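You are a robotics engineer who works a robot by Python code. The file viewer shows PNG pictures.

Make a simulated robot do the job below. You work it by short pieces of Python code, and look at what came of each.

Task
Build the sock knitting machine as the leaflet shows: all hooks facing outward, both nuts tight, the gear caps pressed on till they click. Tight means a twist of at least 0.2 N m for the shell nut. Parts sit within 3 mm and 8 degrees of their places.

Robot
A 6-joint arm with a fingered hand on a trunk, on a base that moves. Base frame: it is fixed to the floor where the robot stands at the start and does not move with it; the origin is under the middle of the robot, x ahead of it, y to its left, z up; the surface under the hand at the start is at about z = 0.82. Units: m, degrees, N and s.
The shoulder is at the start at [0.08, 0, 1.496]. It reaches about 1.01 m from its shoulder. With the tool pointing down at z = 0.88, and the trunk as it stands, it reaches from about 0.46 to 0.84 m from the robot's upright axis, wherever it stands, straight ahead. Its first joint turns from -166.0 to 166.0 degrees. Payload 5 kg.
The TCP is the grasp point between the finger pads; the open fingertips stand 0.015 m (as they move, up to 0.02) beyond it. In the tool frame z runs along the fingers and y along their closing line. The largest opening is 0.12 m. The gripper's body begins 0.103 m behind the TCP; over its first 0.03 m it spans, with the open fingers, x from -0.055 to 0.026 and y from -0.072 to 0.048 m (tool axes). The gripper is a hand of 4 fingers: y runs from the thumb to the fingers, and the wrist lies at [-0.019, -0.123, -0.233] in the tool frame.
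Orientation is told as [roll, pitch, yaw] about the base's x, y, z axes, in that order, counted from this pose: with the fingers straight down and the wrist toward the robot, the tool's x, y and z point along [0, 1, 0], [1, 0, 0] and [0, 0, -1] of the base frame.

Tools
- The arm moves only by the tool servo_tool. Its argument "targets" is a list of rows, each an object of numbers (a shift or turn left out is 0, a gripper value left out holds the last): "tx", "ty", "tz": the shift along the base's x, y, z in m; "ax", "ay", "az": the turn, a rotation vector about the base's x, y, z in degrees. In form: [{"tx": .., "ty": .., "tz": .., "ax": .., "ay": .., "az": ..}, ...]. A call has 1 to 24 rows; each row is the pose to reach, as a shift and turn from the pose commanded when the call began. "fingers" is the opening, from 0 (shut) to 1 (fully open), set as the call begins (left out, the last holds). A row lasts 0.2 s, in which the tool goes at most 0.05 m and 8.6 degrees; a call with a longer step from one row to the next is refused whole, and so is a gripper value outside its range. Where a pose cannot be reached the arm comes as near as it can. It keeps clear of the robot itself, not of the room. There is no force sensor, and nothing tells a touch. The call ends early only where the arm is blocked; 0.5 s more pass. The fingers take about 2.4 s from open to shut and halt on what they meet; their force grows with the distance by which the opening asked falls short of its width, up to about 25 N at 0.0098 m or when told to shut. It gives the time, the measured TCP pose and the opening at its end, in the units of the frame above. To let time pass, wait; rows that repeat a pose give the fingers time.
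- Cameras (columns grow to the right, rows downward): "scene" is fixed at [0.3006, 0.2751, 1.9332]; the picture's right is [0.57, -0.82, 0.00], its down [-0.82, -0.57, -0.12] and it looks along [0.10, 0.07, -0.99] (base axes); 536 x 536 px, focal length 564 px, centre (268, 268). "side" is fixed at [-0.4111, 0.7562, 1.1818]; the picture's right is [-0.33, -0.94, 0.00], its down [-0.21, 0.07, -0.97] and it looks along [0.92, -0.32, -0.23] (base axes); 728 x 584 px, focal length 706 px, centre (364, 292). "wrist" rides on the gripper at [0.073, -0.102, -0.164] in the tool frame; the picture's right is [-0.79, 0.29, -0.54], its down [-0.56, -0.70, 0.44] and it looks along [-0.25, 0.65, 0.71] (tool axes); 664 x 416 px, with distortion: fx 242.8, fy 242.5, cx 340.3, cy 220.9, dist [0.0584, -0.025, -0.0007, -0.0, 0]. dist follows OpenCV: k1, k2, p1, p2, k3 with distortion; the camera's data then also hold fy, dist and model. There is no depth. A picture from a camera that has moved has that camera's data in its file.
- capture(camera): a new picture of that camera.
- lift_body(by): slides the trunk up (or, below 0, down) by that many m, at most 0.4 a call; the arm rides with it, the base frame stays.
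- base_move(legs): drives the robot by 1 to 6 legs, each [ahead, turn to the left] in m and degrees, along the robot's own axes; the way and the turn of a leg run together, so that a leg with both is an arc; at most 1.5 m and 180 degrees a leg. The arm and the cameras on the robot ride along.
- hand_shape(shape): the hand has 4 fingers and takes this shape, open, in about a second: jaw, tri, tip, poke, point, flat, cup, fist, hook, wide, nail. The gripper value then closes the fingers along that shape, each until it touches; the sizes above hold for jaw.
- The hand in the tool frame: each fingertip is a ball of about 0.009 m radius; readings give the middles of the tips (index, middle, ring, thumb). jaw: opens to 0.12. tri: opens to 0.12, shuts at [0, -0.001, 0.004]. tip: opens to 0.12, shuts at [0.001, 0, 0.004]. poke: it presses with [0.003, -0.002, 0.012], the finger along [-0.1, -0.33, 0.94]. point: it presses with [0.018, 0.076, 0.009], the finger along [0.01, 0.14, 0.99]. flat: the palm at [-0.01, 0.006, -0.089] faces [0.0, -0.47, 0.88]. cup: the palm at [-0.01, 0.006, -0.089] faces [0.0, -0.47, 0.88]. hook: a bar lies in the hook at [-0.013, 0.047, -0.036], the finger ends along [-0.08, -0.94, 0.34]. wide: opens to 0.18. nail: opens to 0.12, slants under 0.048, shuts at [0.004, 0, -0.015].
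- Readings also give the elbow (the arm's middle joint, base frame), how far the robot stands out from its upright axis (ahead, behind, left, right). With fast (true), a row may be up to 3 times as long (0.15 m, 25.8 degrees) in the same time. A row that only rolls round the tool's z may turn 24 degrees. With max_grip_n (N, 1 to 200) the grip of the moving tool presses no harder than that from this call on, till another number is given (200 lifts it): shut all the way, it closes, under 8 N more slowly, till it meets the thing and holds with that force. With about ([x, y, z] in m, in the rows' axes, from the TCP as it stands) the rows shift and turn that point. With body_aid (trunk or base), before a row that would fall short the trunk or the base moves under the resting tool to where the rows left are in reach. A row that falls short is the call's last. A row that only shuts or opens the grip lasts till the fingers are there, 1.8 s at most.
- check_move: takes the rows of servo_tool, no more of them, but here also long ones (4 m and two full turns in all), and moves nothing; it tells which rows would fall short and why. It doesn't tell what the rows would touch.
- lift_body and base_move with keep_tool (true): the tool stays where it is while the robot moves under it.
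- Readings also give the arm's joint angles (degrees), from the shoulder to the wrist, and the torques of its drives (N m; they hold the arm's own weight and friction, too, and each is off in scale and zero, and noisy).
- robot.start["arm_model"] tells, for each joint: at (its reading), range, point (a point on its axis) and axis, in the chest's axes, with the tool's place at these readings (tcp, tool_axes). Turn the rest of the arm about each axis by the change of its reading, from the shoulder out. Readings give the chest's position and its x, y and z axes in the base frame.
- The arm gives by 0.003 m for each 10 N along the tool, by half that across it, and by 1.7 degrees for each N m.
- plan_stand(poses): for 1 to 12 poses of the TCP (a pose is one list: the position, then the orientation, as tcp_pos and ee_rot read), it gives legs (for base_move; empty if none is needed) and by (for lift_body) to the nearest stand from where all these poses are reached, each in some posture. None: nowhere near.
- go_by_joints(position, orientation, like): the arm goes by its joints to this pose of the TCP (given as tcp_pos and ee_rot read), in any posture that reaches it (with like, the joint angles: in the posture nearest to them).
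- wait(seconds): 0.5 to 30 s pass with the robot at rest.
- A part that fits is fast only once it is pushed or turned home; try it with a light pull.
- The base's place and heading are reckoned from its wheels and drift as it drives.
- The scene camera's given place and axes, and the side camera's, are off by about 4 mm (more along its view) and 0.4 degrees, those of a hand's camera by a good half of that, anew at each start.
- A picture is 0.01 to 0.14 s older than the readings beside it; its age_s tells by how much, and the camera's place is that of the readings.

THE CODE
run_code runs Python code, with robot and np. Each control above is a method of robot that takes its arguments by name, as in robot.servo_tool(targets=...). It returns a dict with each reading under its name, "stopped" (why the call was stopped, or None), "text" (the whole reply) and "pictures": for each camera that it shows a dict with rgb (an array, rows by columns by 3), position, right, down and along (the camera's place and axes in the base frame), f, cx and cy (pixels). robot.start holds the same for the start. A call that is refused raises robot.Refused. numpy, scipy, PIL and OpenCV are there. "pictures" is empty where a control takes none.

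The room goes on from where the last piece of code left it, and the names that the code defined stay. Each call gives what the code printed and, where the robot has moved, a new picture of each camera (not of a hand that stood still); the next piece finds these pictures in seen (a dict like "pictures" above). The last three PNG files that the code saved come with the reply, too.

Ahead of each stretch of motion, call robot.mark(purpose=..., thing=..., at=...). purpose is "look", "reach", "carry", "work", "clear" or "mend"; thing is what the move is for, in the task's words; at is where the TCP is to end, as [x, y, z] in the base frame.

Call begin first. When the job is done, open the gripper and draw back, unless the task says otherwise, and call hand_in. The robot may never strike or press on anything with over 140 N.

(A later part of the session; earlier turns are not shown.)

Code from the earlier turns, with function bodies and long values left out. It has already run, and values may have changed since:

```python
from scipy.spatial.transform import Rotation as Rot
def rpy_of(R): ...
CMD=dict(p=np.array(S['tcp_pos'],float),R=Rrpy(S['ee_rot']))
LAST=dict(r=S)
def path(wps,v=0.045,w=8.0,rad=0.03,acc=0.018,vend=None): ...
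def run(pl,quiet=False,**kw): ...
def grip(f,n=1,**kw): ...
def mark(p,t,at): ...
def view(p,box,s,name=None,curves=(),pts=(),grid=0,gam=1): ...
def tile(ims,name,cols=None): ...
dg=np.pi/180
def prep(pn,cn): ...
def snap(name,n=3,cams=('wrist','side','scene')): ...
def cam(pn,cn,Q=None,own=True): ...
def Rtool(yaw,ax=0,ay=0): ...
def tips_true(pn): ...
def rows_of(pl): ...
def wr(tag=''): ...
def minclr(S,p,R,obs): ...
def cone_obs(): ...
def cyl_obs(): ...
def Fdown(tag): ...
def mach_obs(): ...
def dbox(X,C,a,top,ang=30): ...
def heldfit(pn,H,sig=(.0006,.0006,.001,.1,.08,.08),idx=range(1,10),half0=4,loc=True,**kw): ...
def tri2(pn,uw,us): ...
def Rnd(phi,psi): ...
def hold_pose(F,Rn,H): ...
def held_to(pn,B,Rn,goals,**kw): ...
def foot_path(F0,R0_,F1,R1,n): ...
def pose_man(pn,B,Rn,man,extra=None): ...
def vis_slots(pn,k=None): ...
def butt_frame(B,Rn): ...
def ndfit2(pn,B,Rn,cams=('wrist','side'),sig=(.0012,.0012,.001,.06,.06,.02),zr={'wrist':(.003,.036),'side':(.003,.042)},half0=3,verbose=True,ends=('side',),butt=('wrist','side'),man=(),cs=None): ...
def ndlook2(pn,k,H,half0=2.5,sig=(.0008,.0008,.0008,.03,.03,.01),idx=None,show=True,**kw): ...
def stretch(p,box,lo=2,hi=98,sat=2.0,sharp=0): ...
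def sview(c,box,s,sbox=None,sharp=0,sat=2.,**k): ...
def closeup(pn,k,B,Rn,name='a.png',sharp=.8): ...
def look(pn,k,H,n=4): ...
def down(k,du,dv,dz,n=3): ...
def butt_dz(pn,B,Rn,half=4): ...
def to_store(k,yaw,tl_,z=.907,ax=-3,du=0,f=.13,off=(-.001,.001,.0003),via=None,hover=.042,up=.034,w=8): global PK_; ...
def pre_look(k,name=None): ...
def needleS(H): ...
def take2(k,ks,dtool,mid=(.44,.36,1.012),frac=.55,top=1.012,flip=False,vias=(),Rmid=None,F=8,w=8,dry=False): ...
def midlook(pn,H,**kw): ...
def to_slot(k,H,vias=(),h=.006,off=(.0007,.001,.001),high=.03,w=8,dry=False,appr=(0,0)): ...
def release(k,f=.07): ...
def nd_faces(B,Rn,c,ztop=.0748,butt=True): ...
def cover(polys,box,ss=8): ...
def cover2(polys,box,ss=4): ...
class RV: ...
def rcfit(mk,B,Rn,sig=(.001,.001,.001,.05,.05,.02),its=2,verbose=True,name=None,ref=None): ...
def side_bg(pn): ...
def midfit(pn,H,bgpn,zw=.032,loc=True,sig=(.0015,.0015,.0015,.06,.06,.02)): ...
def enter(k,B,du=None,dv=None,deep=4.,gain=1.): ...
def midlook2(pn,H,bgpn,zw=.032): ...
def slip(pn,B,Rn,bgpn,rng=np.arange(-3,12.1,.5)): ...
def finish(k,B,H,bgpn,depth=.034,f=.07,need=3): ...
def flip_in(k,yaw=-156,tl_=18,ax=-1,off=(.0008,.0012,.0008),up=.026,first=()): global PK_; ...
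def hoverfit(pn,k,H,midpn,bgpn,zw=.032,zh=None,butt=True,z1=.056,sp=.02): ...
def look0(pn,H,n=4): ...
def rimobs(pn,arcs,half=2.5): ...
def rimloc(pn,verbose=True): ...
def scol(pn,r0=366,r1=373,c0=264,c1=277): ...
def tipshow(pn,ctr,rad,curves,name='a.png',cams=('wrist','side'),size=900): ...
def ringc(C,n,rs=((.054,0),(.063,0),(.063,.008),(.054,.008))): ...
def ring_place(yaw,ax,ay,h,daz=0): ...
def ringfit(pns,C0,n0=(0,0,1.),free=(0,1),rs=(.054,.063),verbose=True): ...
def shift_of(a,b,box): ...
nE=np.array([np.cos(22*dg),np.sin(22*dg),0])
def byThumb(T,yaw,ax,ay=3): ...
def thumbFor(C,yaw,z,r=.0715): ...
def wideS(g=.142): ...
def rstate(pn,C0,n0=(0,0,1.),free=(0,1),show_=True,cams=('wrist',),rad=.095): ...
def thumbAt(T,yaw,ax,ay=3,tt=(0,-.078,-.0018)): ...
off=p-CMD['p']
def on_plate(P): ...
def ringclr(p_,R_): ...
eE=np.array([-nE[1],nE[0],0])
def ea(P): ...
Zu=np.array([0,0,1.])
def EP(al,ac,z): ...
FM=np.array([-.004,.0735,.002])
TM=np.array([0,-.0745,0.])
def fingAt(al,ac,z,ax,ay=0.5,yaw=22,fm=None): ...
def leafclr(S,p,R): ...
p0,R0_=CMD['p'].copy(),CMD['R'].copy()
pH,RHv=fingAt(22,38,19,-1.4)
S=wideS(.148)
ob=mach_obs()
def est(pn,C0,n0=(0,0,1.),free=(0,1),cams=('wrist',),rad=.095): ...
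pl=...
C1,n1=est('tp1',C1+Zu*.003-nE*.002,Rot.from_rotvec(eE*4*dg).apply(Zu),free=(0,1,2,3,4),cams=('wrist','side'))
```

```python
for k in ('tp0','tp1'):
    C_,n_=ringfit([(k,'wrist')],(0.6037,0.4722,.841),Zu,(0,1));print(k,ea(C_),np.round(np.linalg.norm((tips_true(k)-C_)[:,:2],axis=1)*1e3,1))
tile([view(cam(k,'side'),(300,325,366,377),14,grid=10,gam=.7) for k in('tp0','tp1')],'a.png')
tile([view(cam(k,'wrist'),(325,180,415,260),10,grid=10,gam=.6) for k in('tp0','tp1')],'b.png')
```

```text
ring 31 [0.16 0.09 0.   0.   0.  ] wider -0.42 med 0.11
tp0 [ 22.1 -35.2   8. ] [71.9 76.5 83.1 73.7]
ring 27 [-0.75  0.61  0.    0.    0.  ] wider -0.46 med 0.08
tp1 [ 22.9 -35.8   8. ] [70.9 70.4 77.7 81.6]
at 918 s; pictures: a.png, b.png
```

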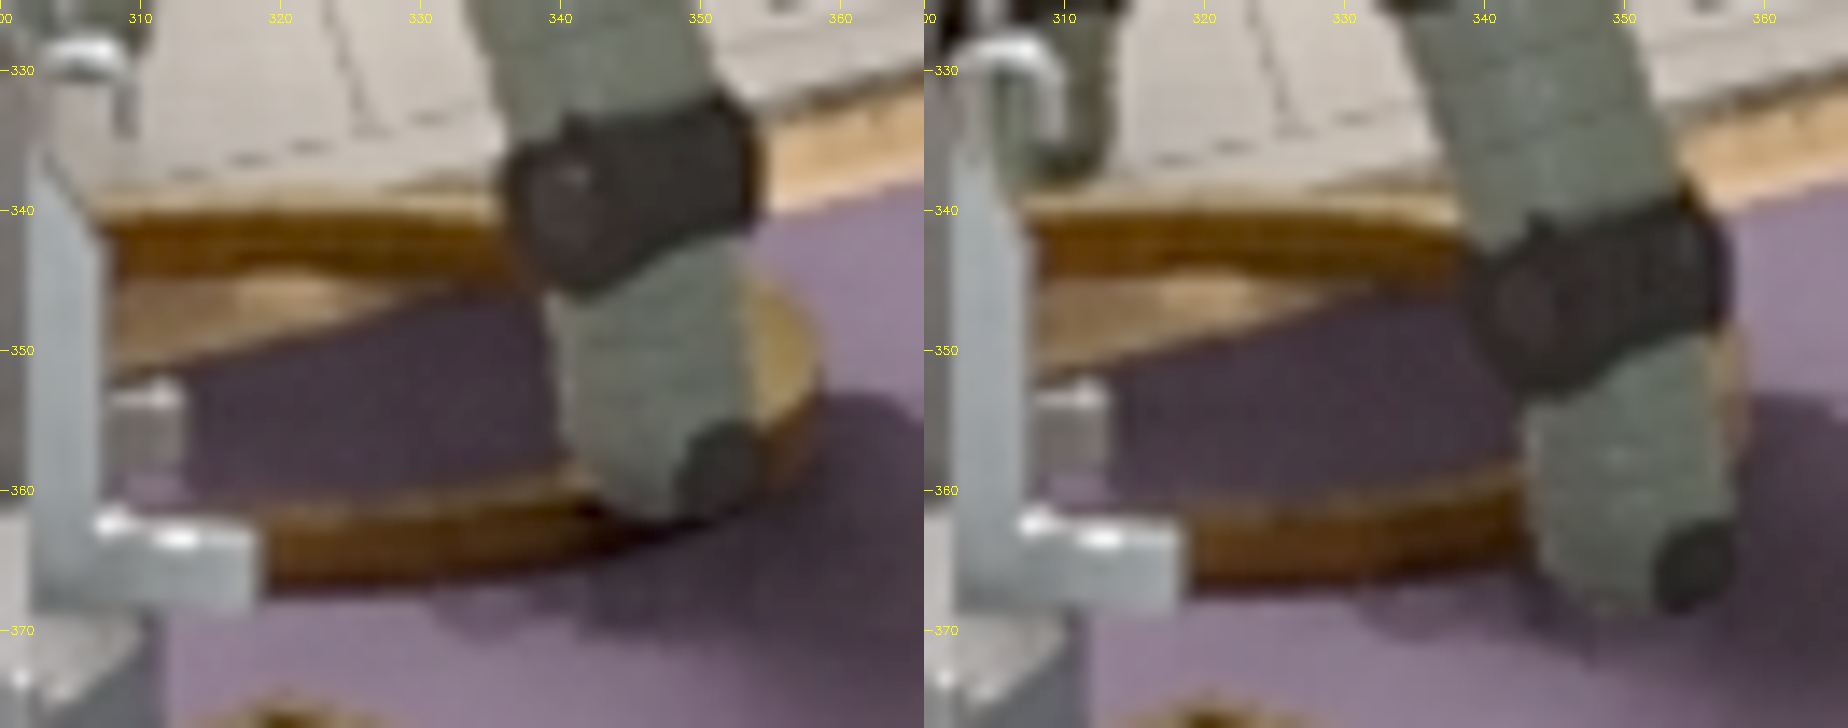

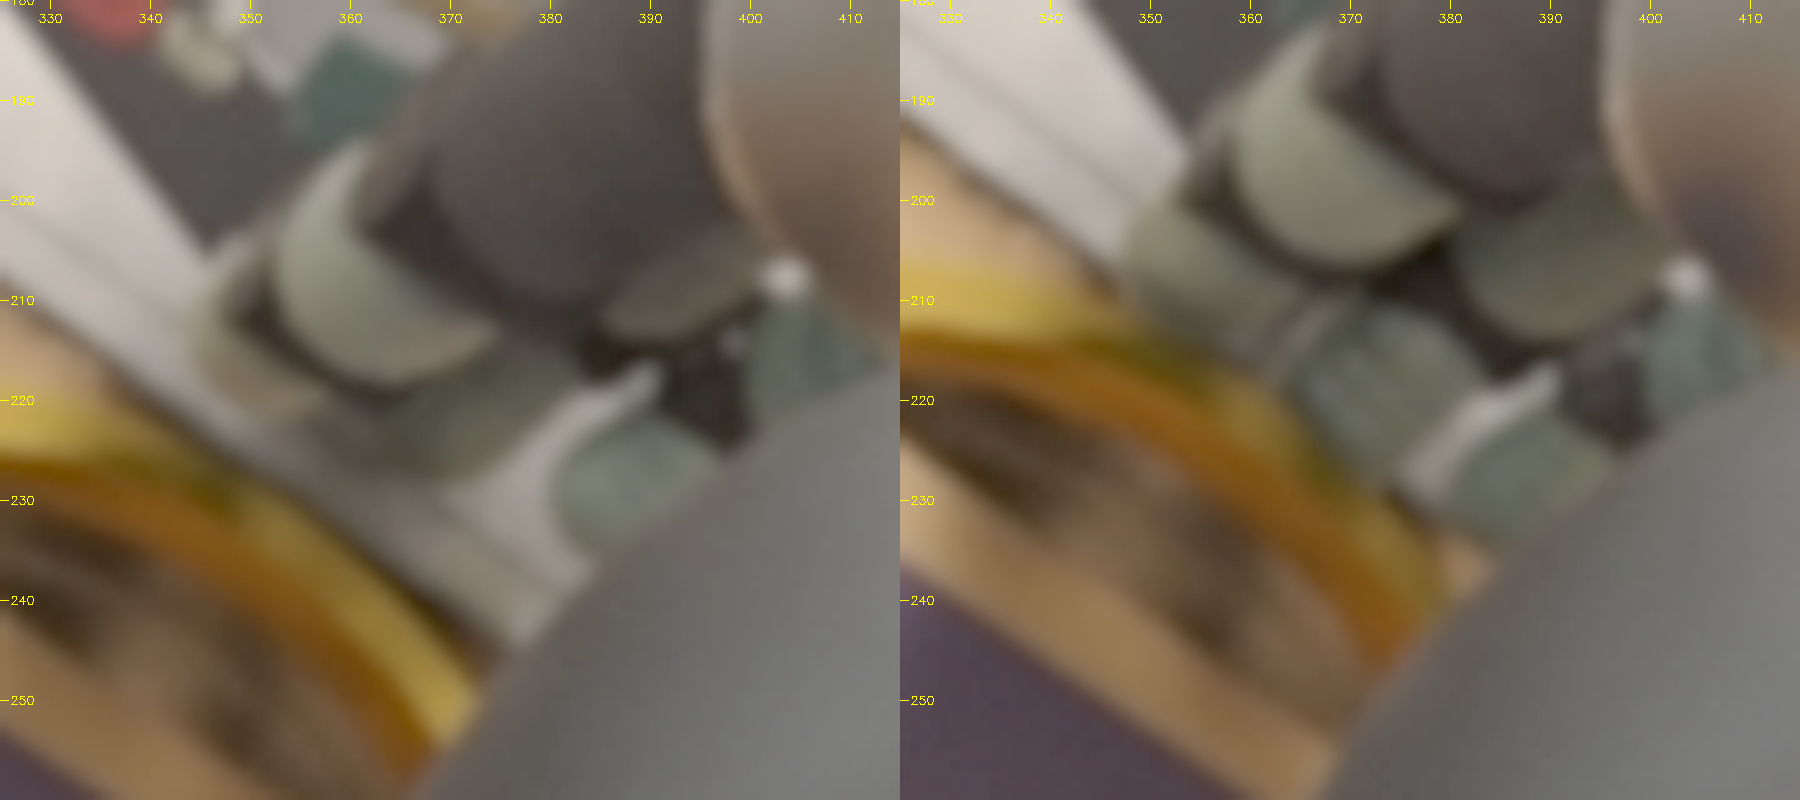

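```python
pl=[fingAt(22,*a) for a in((30.1,6.6,.1),(29.5,5.6,.6),(28.8,4.5,1.1))]
run(pl)
C1,n1=est('tp2',EP(22.9,-37,10),Rot.from_rotvec(eE*3*dg).apply(Zu),free=(0,1,2,3,4),cams=('wrist','side'))
tile([view(cam(k,'side'),(300,325,366,377),14,grid=10,gam=.7) for k in('tp1','tp2')],'b.png')
```

```text
t 919.4 tcp [0.5951, 0.4747, 0.8403] [0.4, 1.1, 22.0] err mm [-0.2  0.2 -1.5] deg [-0.09 -0.04 -0.  ] w 0.131 stop None
   q [-4.4, 22.6, 0.0, 74.7, 0.5, -61.5, 0.0] tq [-0.56, 19.97, 0.88, 10.24, -0.03, 0.78, 0.24] chest [-0.0798, 0.1871, 1.4324]
ring 43 [ 2.27 -0.05 -2.89 -0.52 -3.85] wider -0.3 med 0.15
C [0.6041 0.4723 0.8401] [ 22.  -34.9   7.1] tilt(al,ac) [ 1.9 -0.4] 
 tips r [68.2 68.  74.8 82.9] over underside [ 7.4  4.5  8.6 12.7] 
 [[34.7, 32.1, 6.5], [10.4, 32.1, 4.5], [-10.1, 32.6, 9.2], [25.8, -117.8, 11.1]]
[[8.9, 75.0, 0.4], [-15.4, 75.1, 2.2], [-35.9, 75.6, -2.7], [-0.3, -74.9, -1.7]]
 t 919.4 yaw 22 F [ 0.  -0.7  1.8] Tz -0.10 w 0.131 [[8.9, 75.0, 0.4], [-0.3, -74.9, -1.7]] err [ 0.3 -0.   1.5]
at 919 s; pictures: scene, wrist, side, a.png, b.png
```

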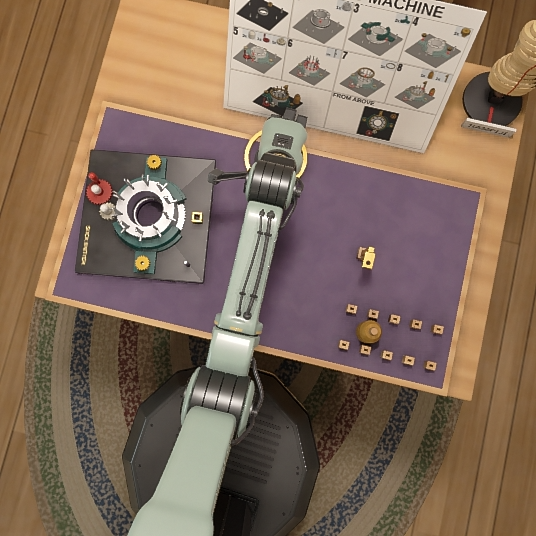

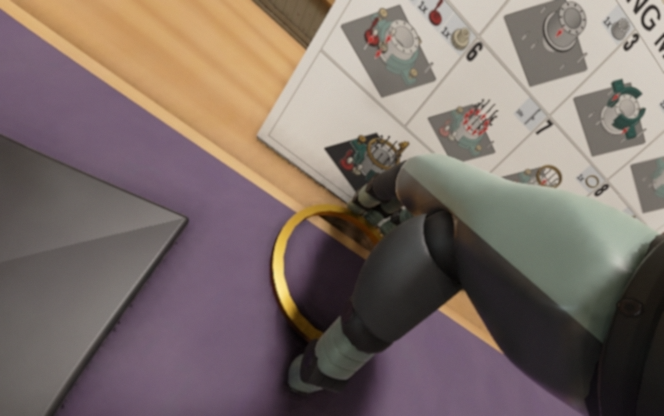

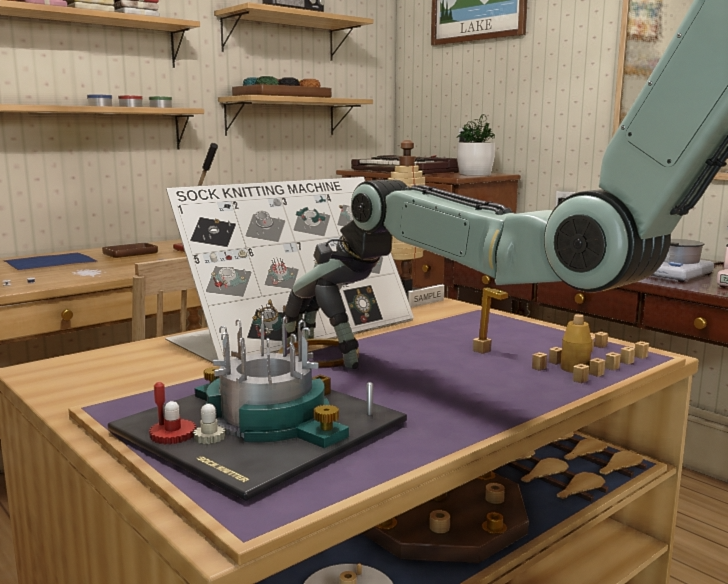

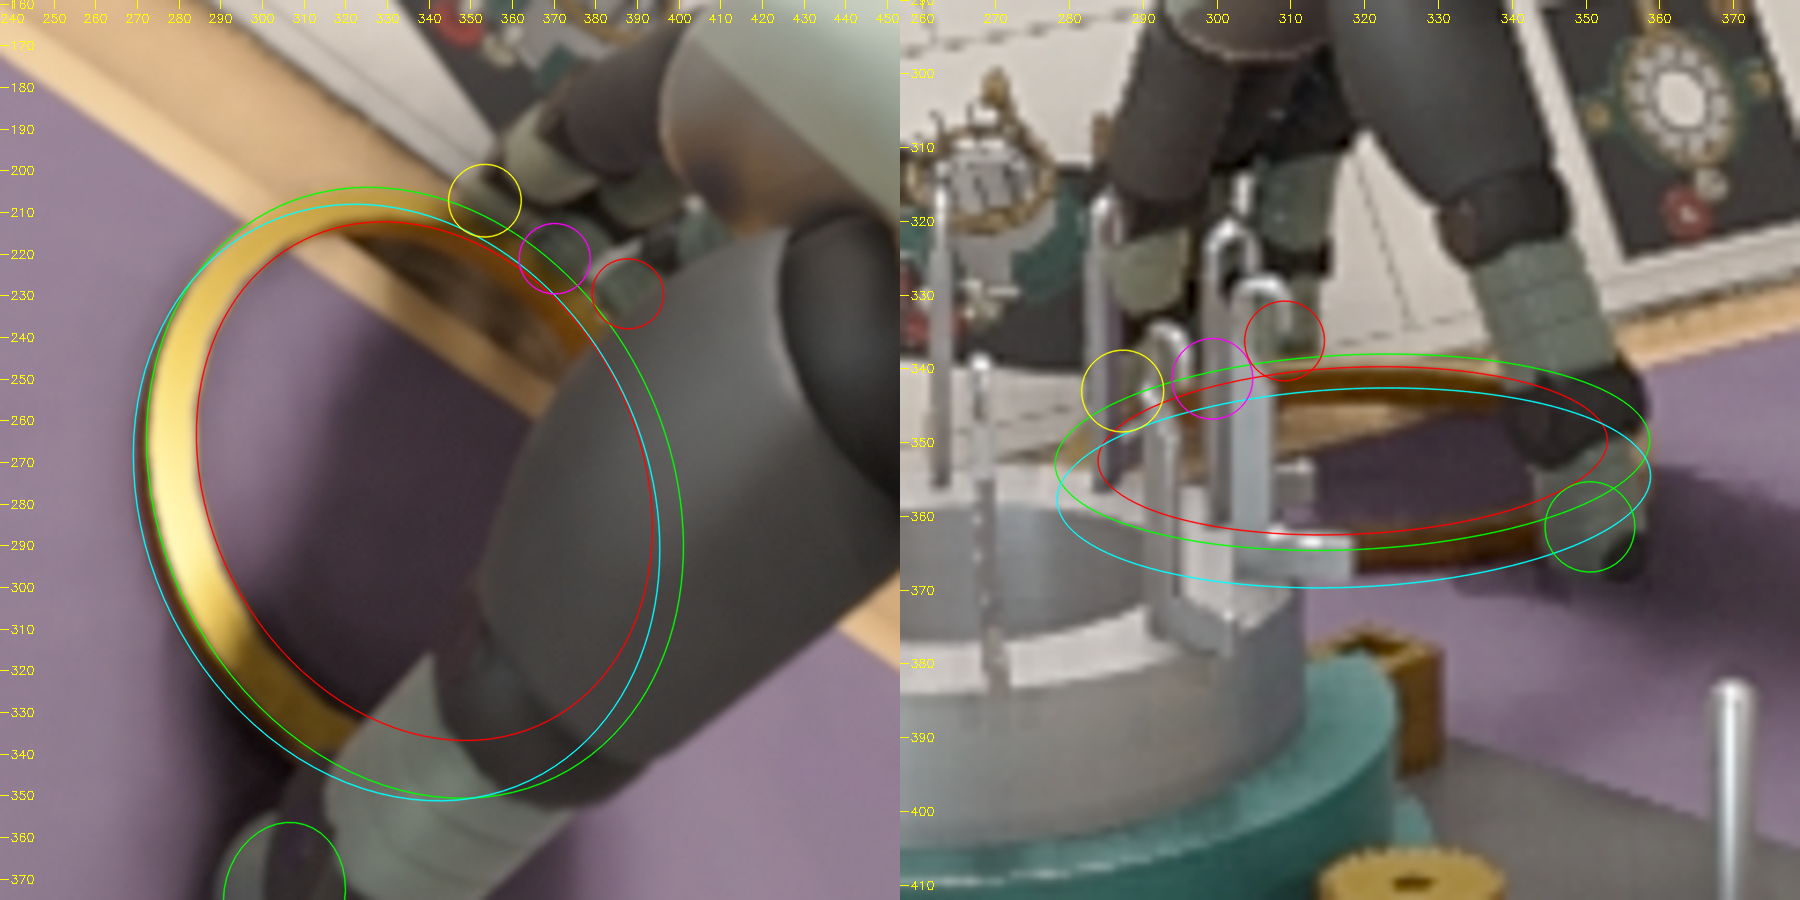

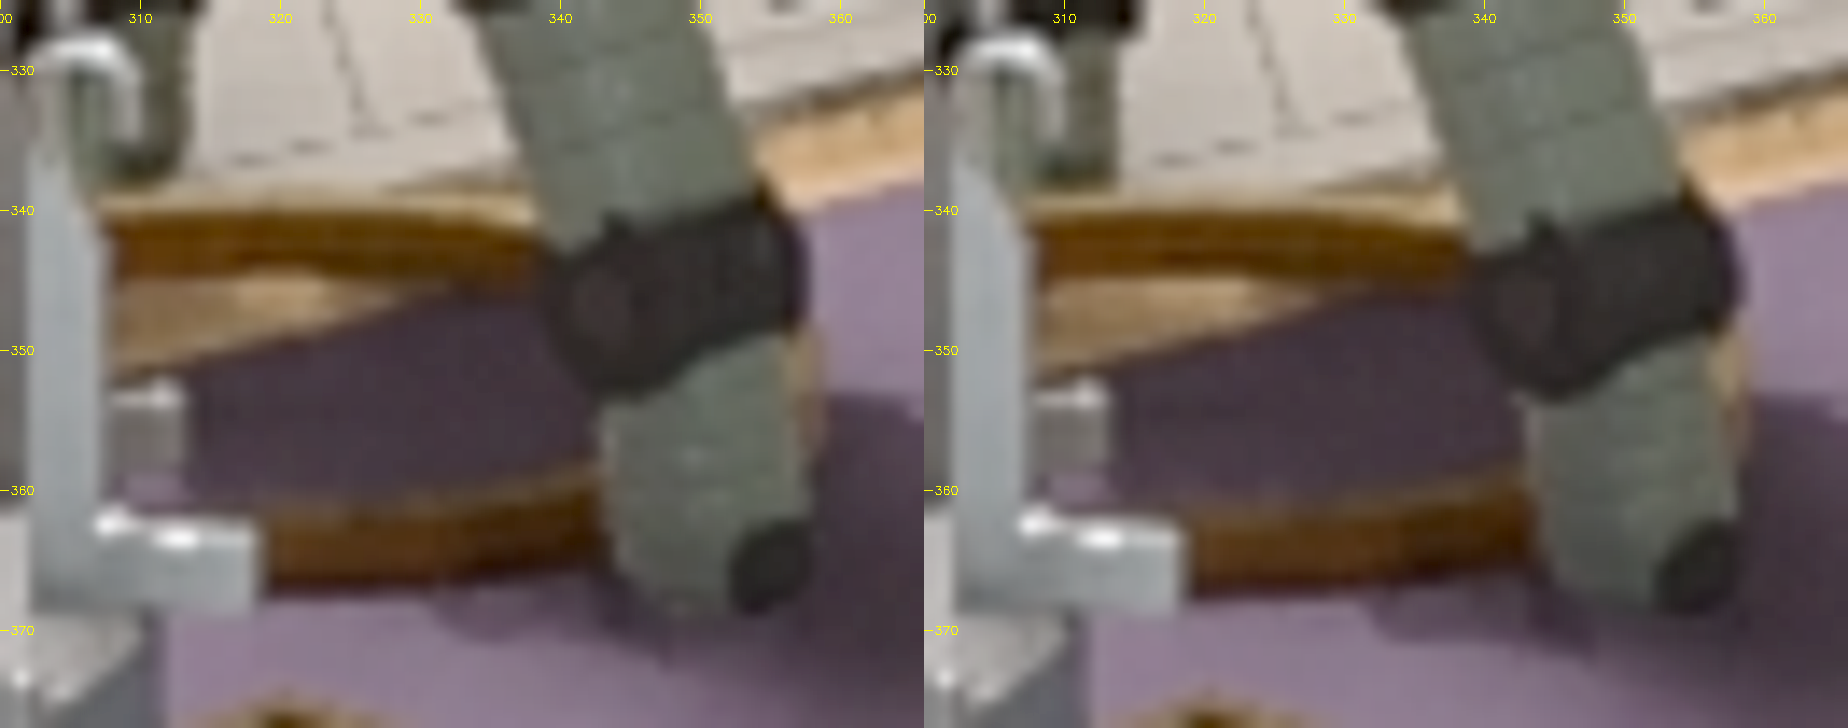

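```python
for k in ('tp0','tp1','tp2'):
    C_,n_=ringfit([(k,'wrist')],(0.6037,0.4722,.841),Zu,(0,1));print(k,ea(C_),np.round(np.linalg.norm((tips_true(k)-C_)[:,:2],axis=1)*1e3,1))
tile([view(cam(k,'wrist'),(325,180,415,260),10,grid=10,gam=.6) for k in('tp1','tp2')],'b.png')
tile([view(cam(k,'scene'),(235,110,320,190),10,grid=10) for k in('tp0','tp2')],'a.png')
for k in ('tp0','tp1','tp2'):
    c=cam(k,'scene');f=c['f32'];Y=np.clip((f[...,0]+f[...,1])/2-f[...,2]-30,0,None)[140:170,240:256];yy,xx=np.mgrid[140:170,240:256];print(k,(Y*xx).sum()/Y.sum(),(Y*yy).sum()/Y.sum())
```

```text
ring 31 [0.16 0.09 0.   0.   0.  ] wider -0.42 med 0.11
tp0 [ 22.1 -35.2   8. ] [71.9 76.5 83.1 73.7]
ring 27 [-0.75  0.61  0.    0.    0.  ] wider -0.46 med 0.08
tp1 [ 22.9 -35.8   8. ] [70.9 70.4 77.7 81.6]
ring 23 [-0.45  0.01  0.    0.    0.  ] wider -0.4 med 0.09
tp2 [ 22.3 -35.8   8. ] [69.  68.9 75.7 82.1]
tp0 248.1940584571155 149.69968854815525
tp1 248.17103050684602 149.68400192169108
tp2 248.27859543400163 149.60737049484297
at 919 s; pictures: b.png, a.png
```

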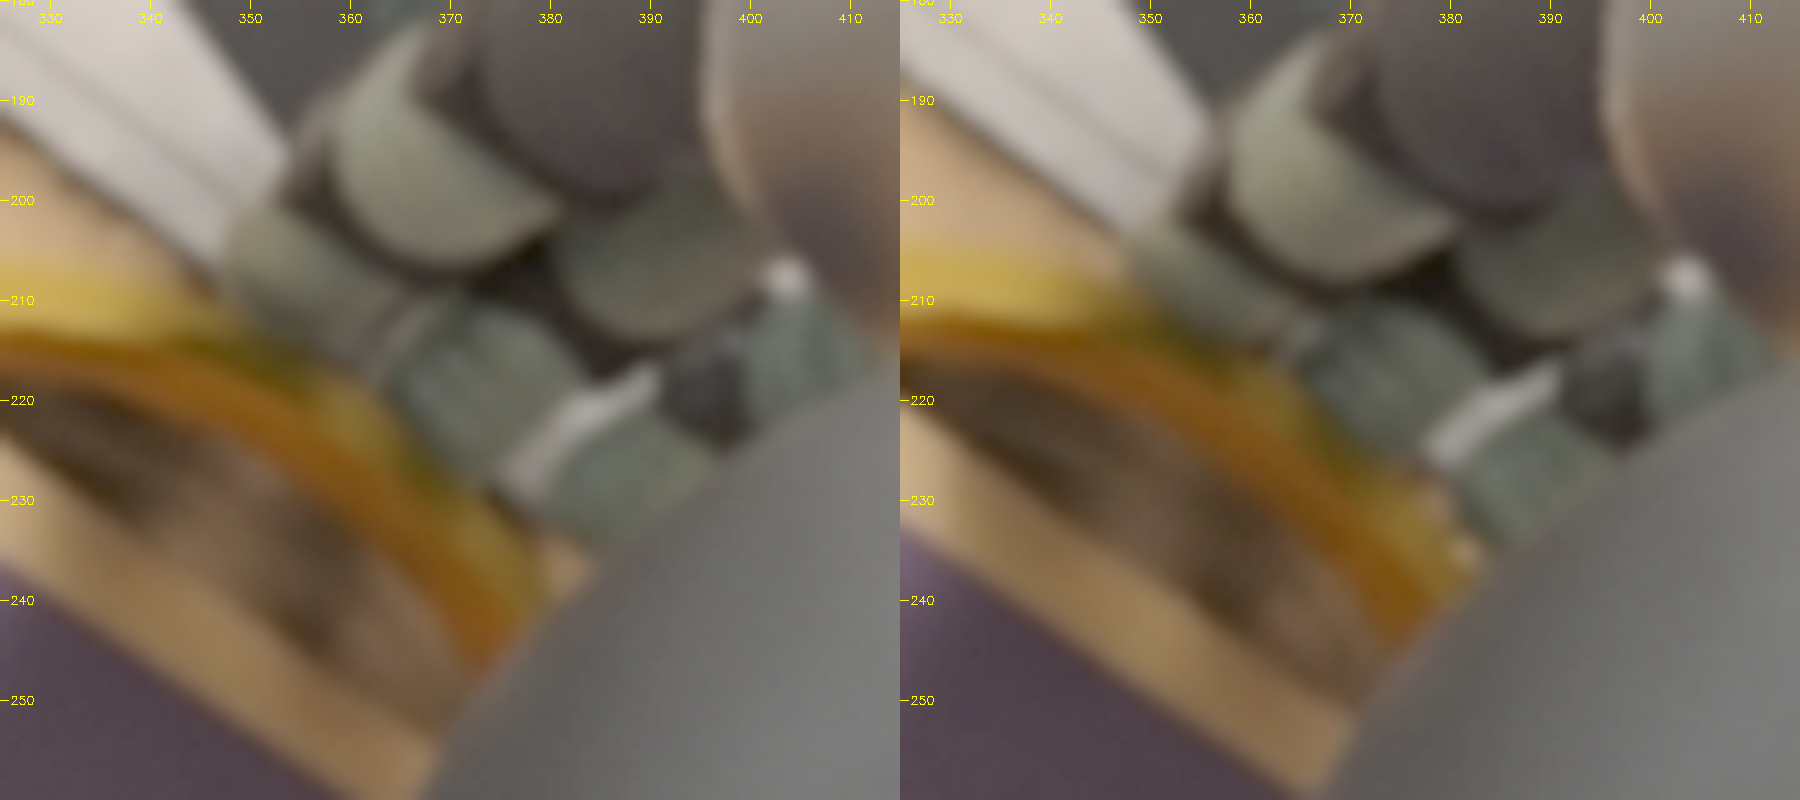

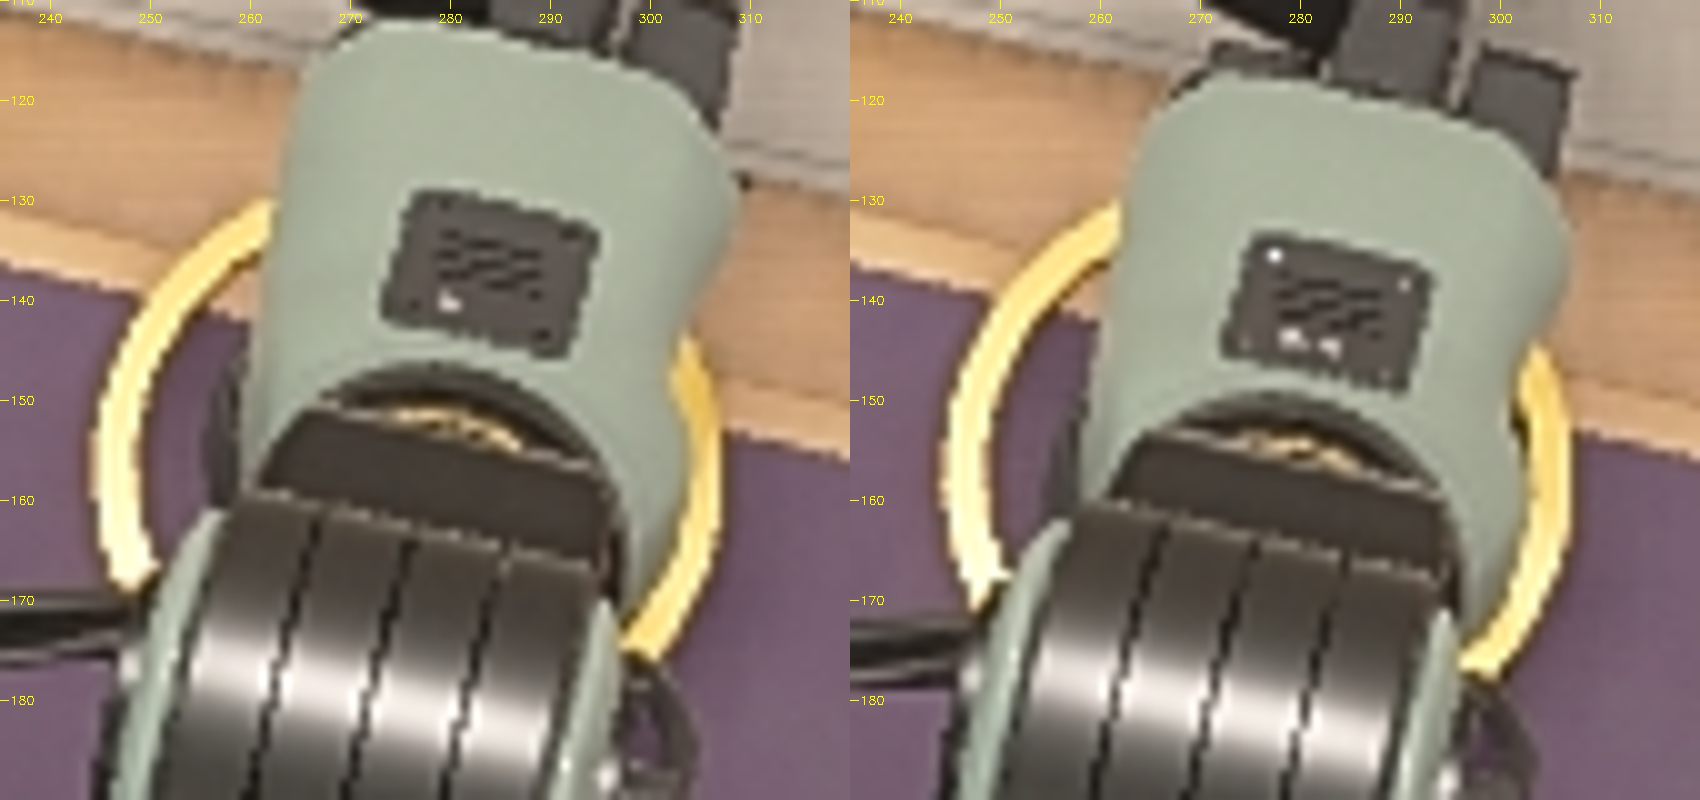

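```python
pl=[fingAt(22,*a) for a in((27.6,3.9,1.4),(26.6,2.8,1.9),(25.8,1.3,2.5))]
run(pl)
C1,n1=est('tp3',EP(22.3,-37.5,8),Zu,free=(0,1),cams=('wrist',))
tile([view(cam(k,'side'),(300,325,366,377),14,grid=10,gam=.7) for k in('tp2','tp3')],'b.png')
```

```text
t 920.5 tcp [0.5928, 0.4723, 0.8388] [0.6, 2.5, 21.5] err mm [ 0.2 -1.1 -1.6] deg [ 0.09  0.04 -0.52] w 0.1311 stop None
   q [-4.5, 23.2, 0.0, 74.2, 0.3, -62.9, 0.5] tq [-0.05, 19.82, 1.24, 10.67, 0.02, 0.64, 0.16] chest [-0.0799, 0.1872, 1.4324]
ring 27 [-1.63 -2.59  0.    0.    0.  ] wider -0.41 med 0.06
C [0.6   0.469 0.841] [ 20.5 -40.    8. ] tilt(al,ac) [0. 0.] 
 tips r [70.3 70.1 76.9 80.9] over underside [ 3.2  1.1  5.8 11.2] 
 [[32.5, 29.3, 3.2], [8.3, 29.1, 1.1], [-12.3, 29.6, 5.8], [25.4, -120.8, 11.2]]
[[8.9, 75.0, 0.4], [-15.4, 75.1, 2.2], [-35.9, 75.6, -2.7], [0.3, -75.2, -1.3]]
 t 920.5 yaw 22 F [-0.5 -2.   0.4] Tz -0.01 w 0.1311 [[8.9, 75.0, 0.4], [0.3, -75.2, -1.3]] err [-1.1 -0.1  1.6]
at 921 s; pictures: scene, wrist, side, a.png, b.png
```

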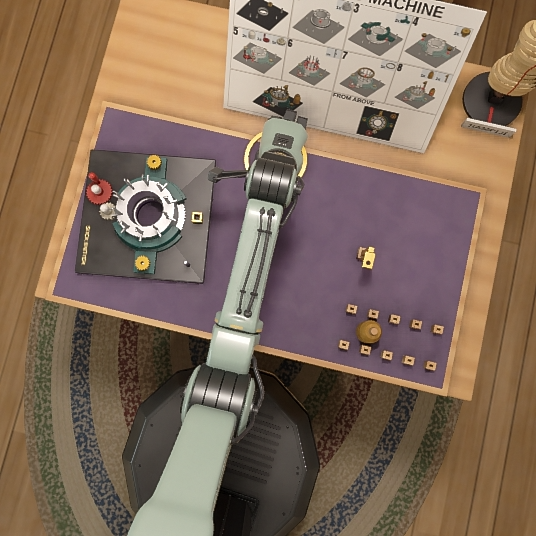

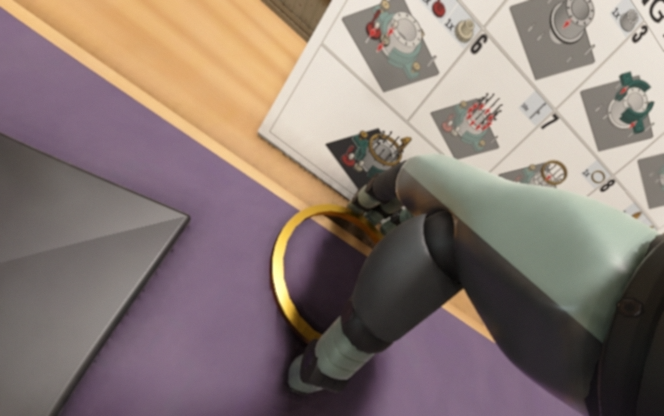

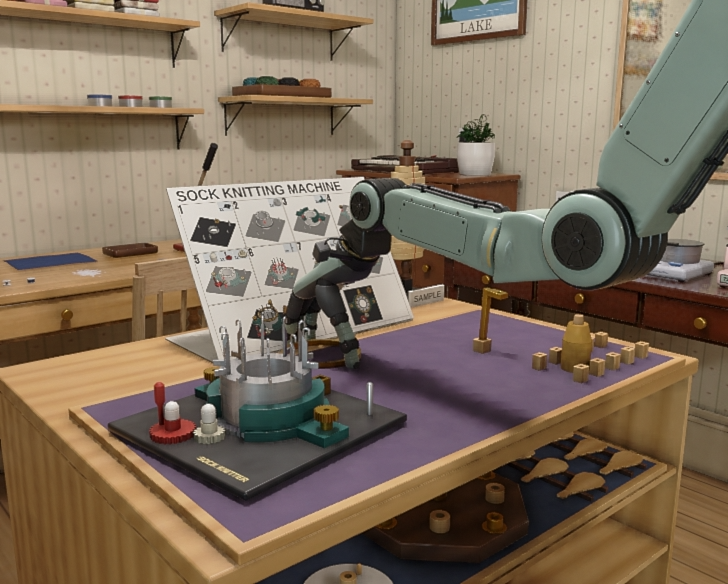

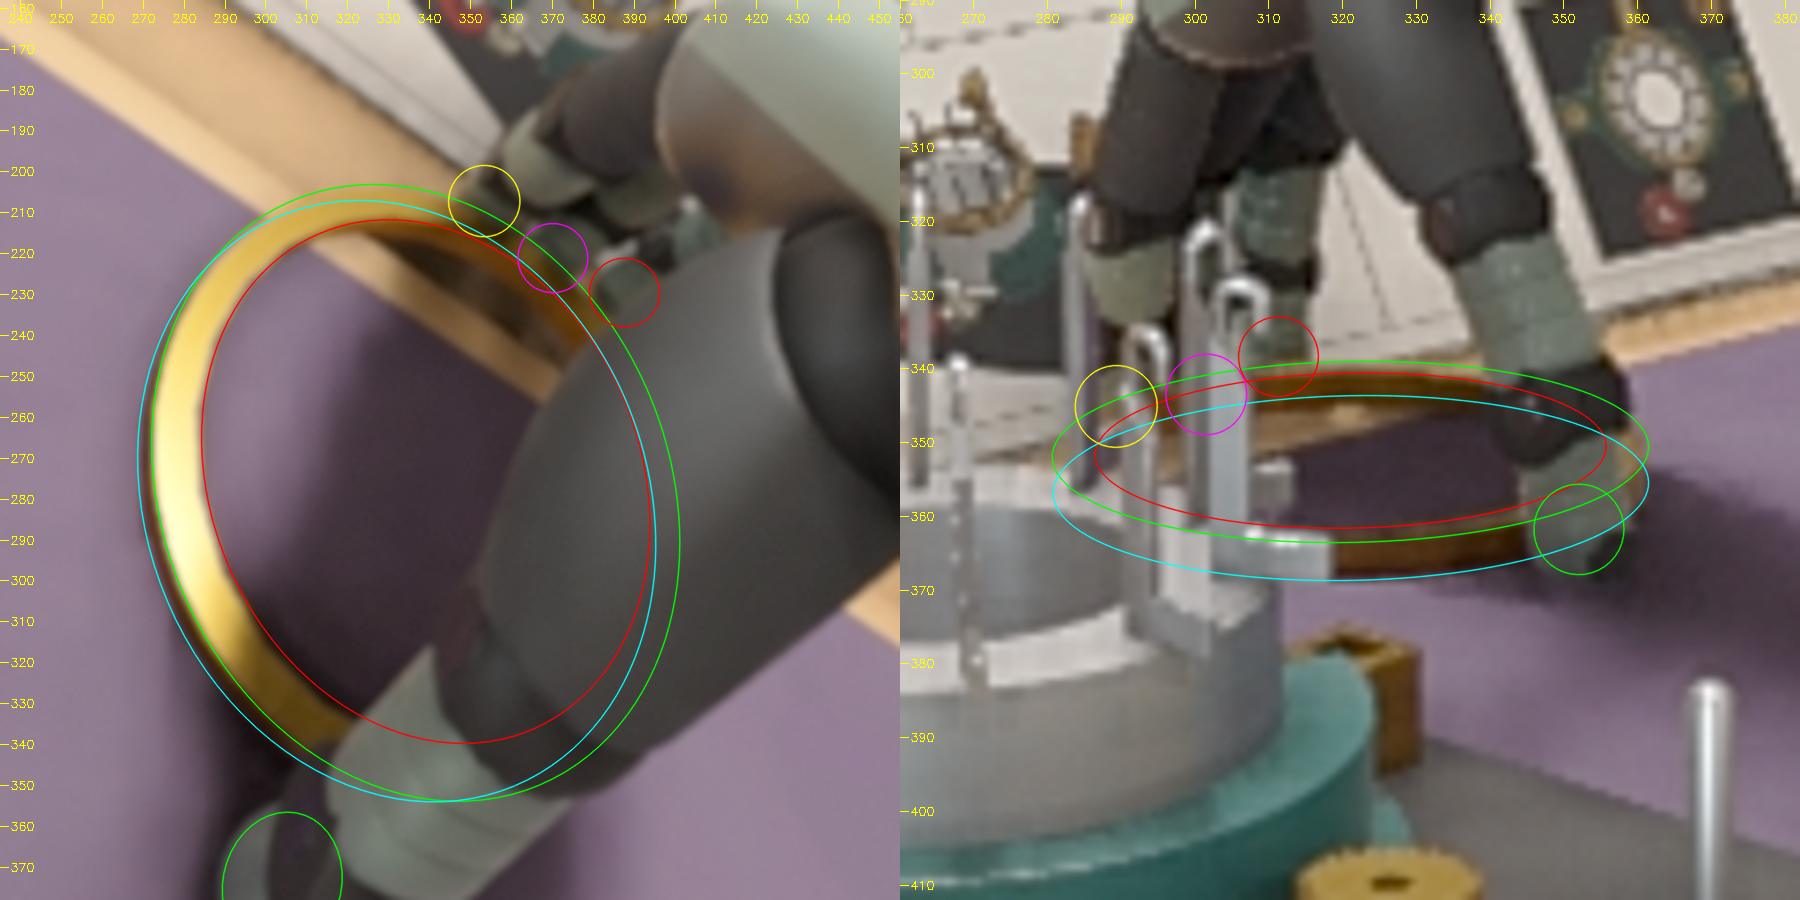

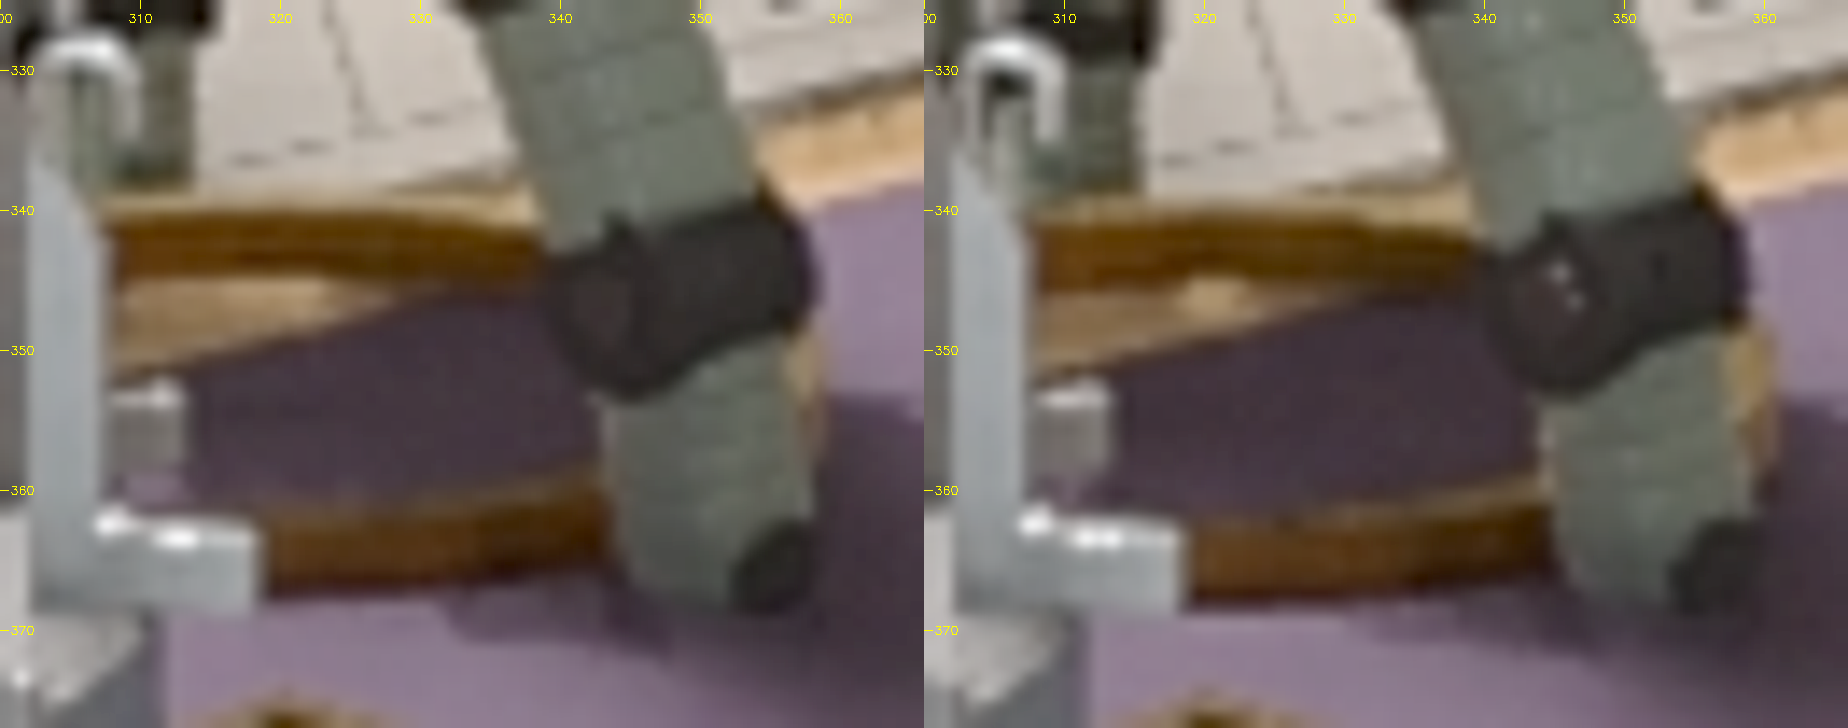

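```python
FM2=np.array([-.0035,.071,.003])
def fa(ac,z,ax,al=22,ay=0,fm=None): return fingAt(al,ac-1.8,z-.3,ax,ay,22,FM2 if fm is None else fm)
p_,R_=fa(35.6,12.5,-1.3)
mark('mend','brass ring',p_)
run(path([(p_,R_,.005)]),quiet=True)
grip(.705,2)
C1,n1=est('tp4',EP(21,-36.5,8),Zu,free=(0,1),cams=('wrist',))
```

```text
t 922.5 tcp [0.6019, 0.475, 0.8464] [0.2, -0.9, 21.6] err mm [-0.4 -1.8 -1.1] deg [ 0.04  0.45 -0.4 ] w 0.1265 stop None
   q [-4.5, 22.4, 0.0, 75.5, -0.1, -60.0, 0.5] tq [-0.47, 21.89, 0.61, 10.77, 0.07, 1.3, 0.13] chest [-0.08, 0.187, 1.4324]
ring 19 [-4.13 -1.87  0.    0.    0.  ] wider -0.44 med 0.06
C [0.5989 0.4689 0.841 ] [ 20.8 -41.    8. ] tilt(al,ac) [0. 0.] 
 tips r [76.3 76.8 82.2 71.5] over underside [13.4 11.5 16.3 12.6] 
 [[31.5, 34.5, 13.4], [9.7, 35.0, 11.5], [-11.7, 34.5, 16.3], [25.0, -112.4, 12.6]]
[[7.8, 71.9, 1.6], [-14.0, 72.5, 3.4], [-35.3, 72.3, -1.5], [0.2, -74.9, -0.1]]
 t 922.5 yaw 22 F [-0.   1.2  1.4] Tz 0.04 w 0.1265 [[7.8, 71.9, 1.6], [0.2, -74.9, -0.1]] err [-1.5 -1.1  1.1]
at 923 s; pictures: scene, wrist, side, a.png
```

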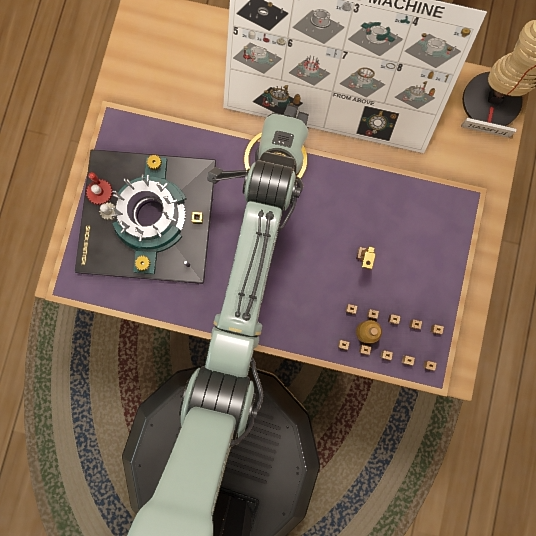

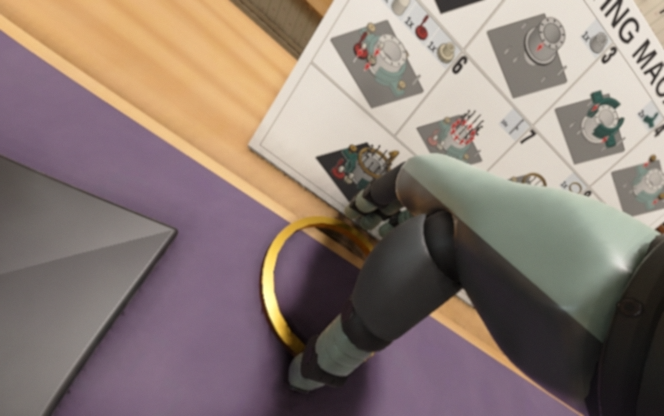

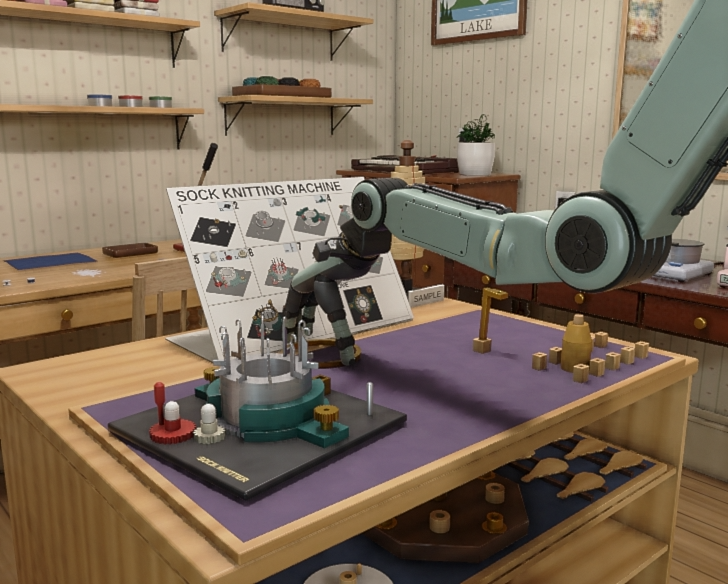

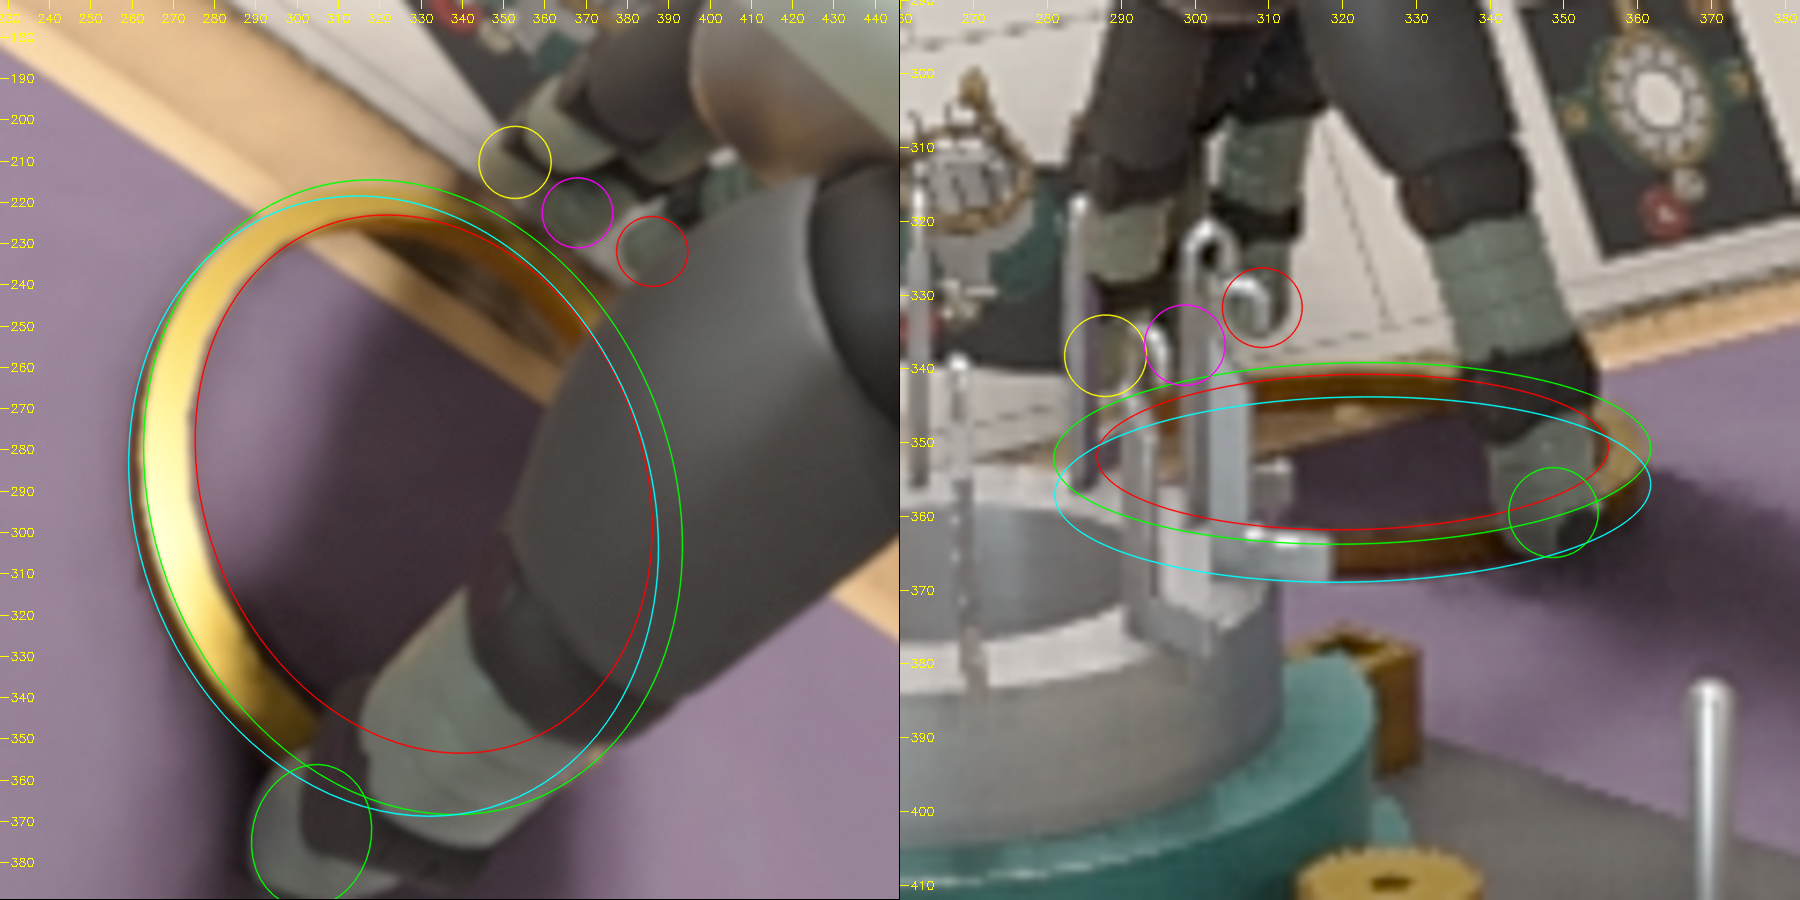

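```python
pl=[fa(37.6,12.8,-1.5),fa(39.6,13.2,-1.7),fa(40.6,13.2,-1.7)]
run(pl,fingers=.675)
C1,n1=est('tp5',EP(21,-35,8),Zu,free=(0,1),cams=('wrist',))
```

```text
t 923.6 tcp [0.6036, 0.4765, 0.8489] [-0.2, -1.2, 21.5] err mm [-3.3 -2.2  1.2] deg [-0.37  0.39 -0.51] w 0.1129 stop None
   q [-4.7, 22.9, 0.0, 74.7, -0.5, -59.4, 0.7] tq [-1.04, 22.43, 0.93, 11.09, -0.08, 1.82, 0.31] chest [-0.0805, 0.1855, 1.4297]
ring 28 [1.74 1.19 0.   0.   0.  ] wider -0.39 med 0.09
C [0.6062 0.4725 0.841 ] [ 21.4 -32.9   8. ] tilt(al,ac) [0. 0.] 
 tips r [68.4 71.1 72.9 70. ] over underside [12.3 13.9 15.6 11. ] 
 [[31.5, 34.7, 12.3], [10.3, 37.3, 13.9], [-10.4, 32.6, 15.6], [26.1, -102.8, 11.0]]
[[6.8, 67.1, 4.2], [-14.4, 69.9, 2.7], [-35.1, 65.5, 1.0], [0.2, -70.3, 2.4]]
 t 923.6 yaw 22 F [0.6 3.9 2.6] Tz -0.13 w 0.1129 [[6.8, 67.1, 4.2], [0.2, -70.3, 2.4]] err [-0.8 -3.9 -1.3]
at 924 s; pictures: scene, wrist, side, a.png
```

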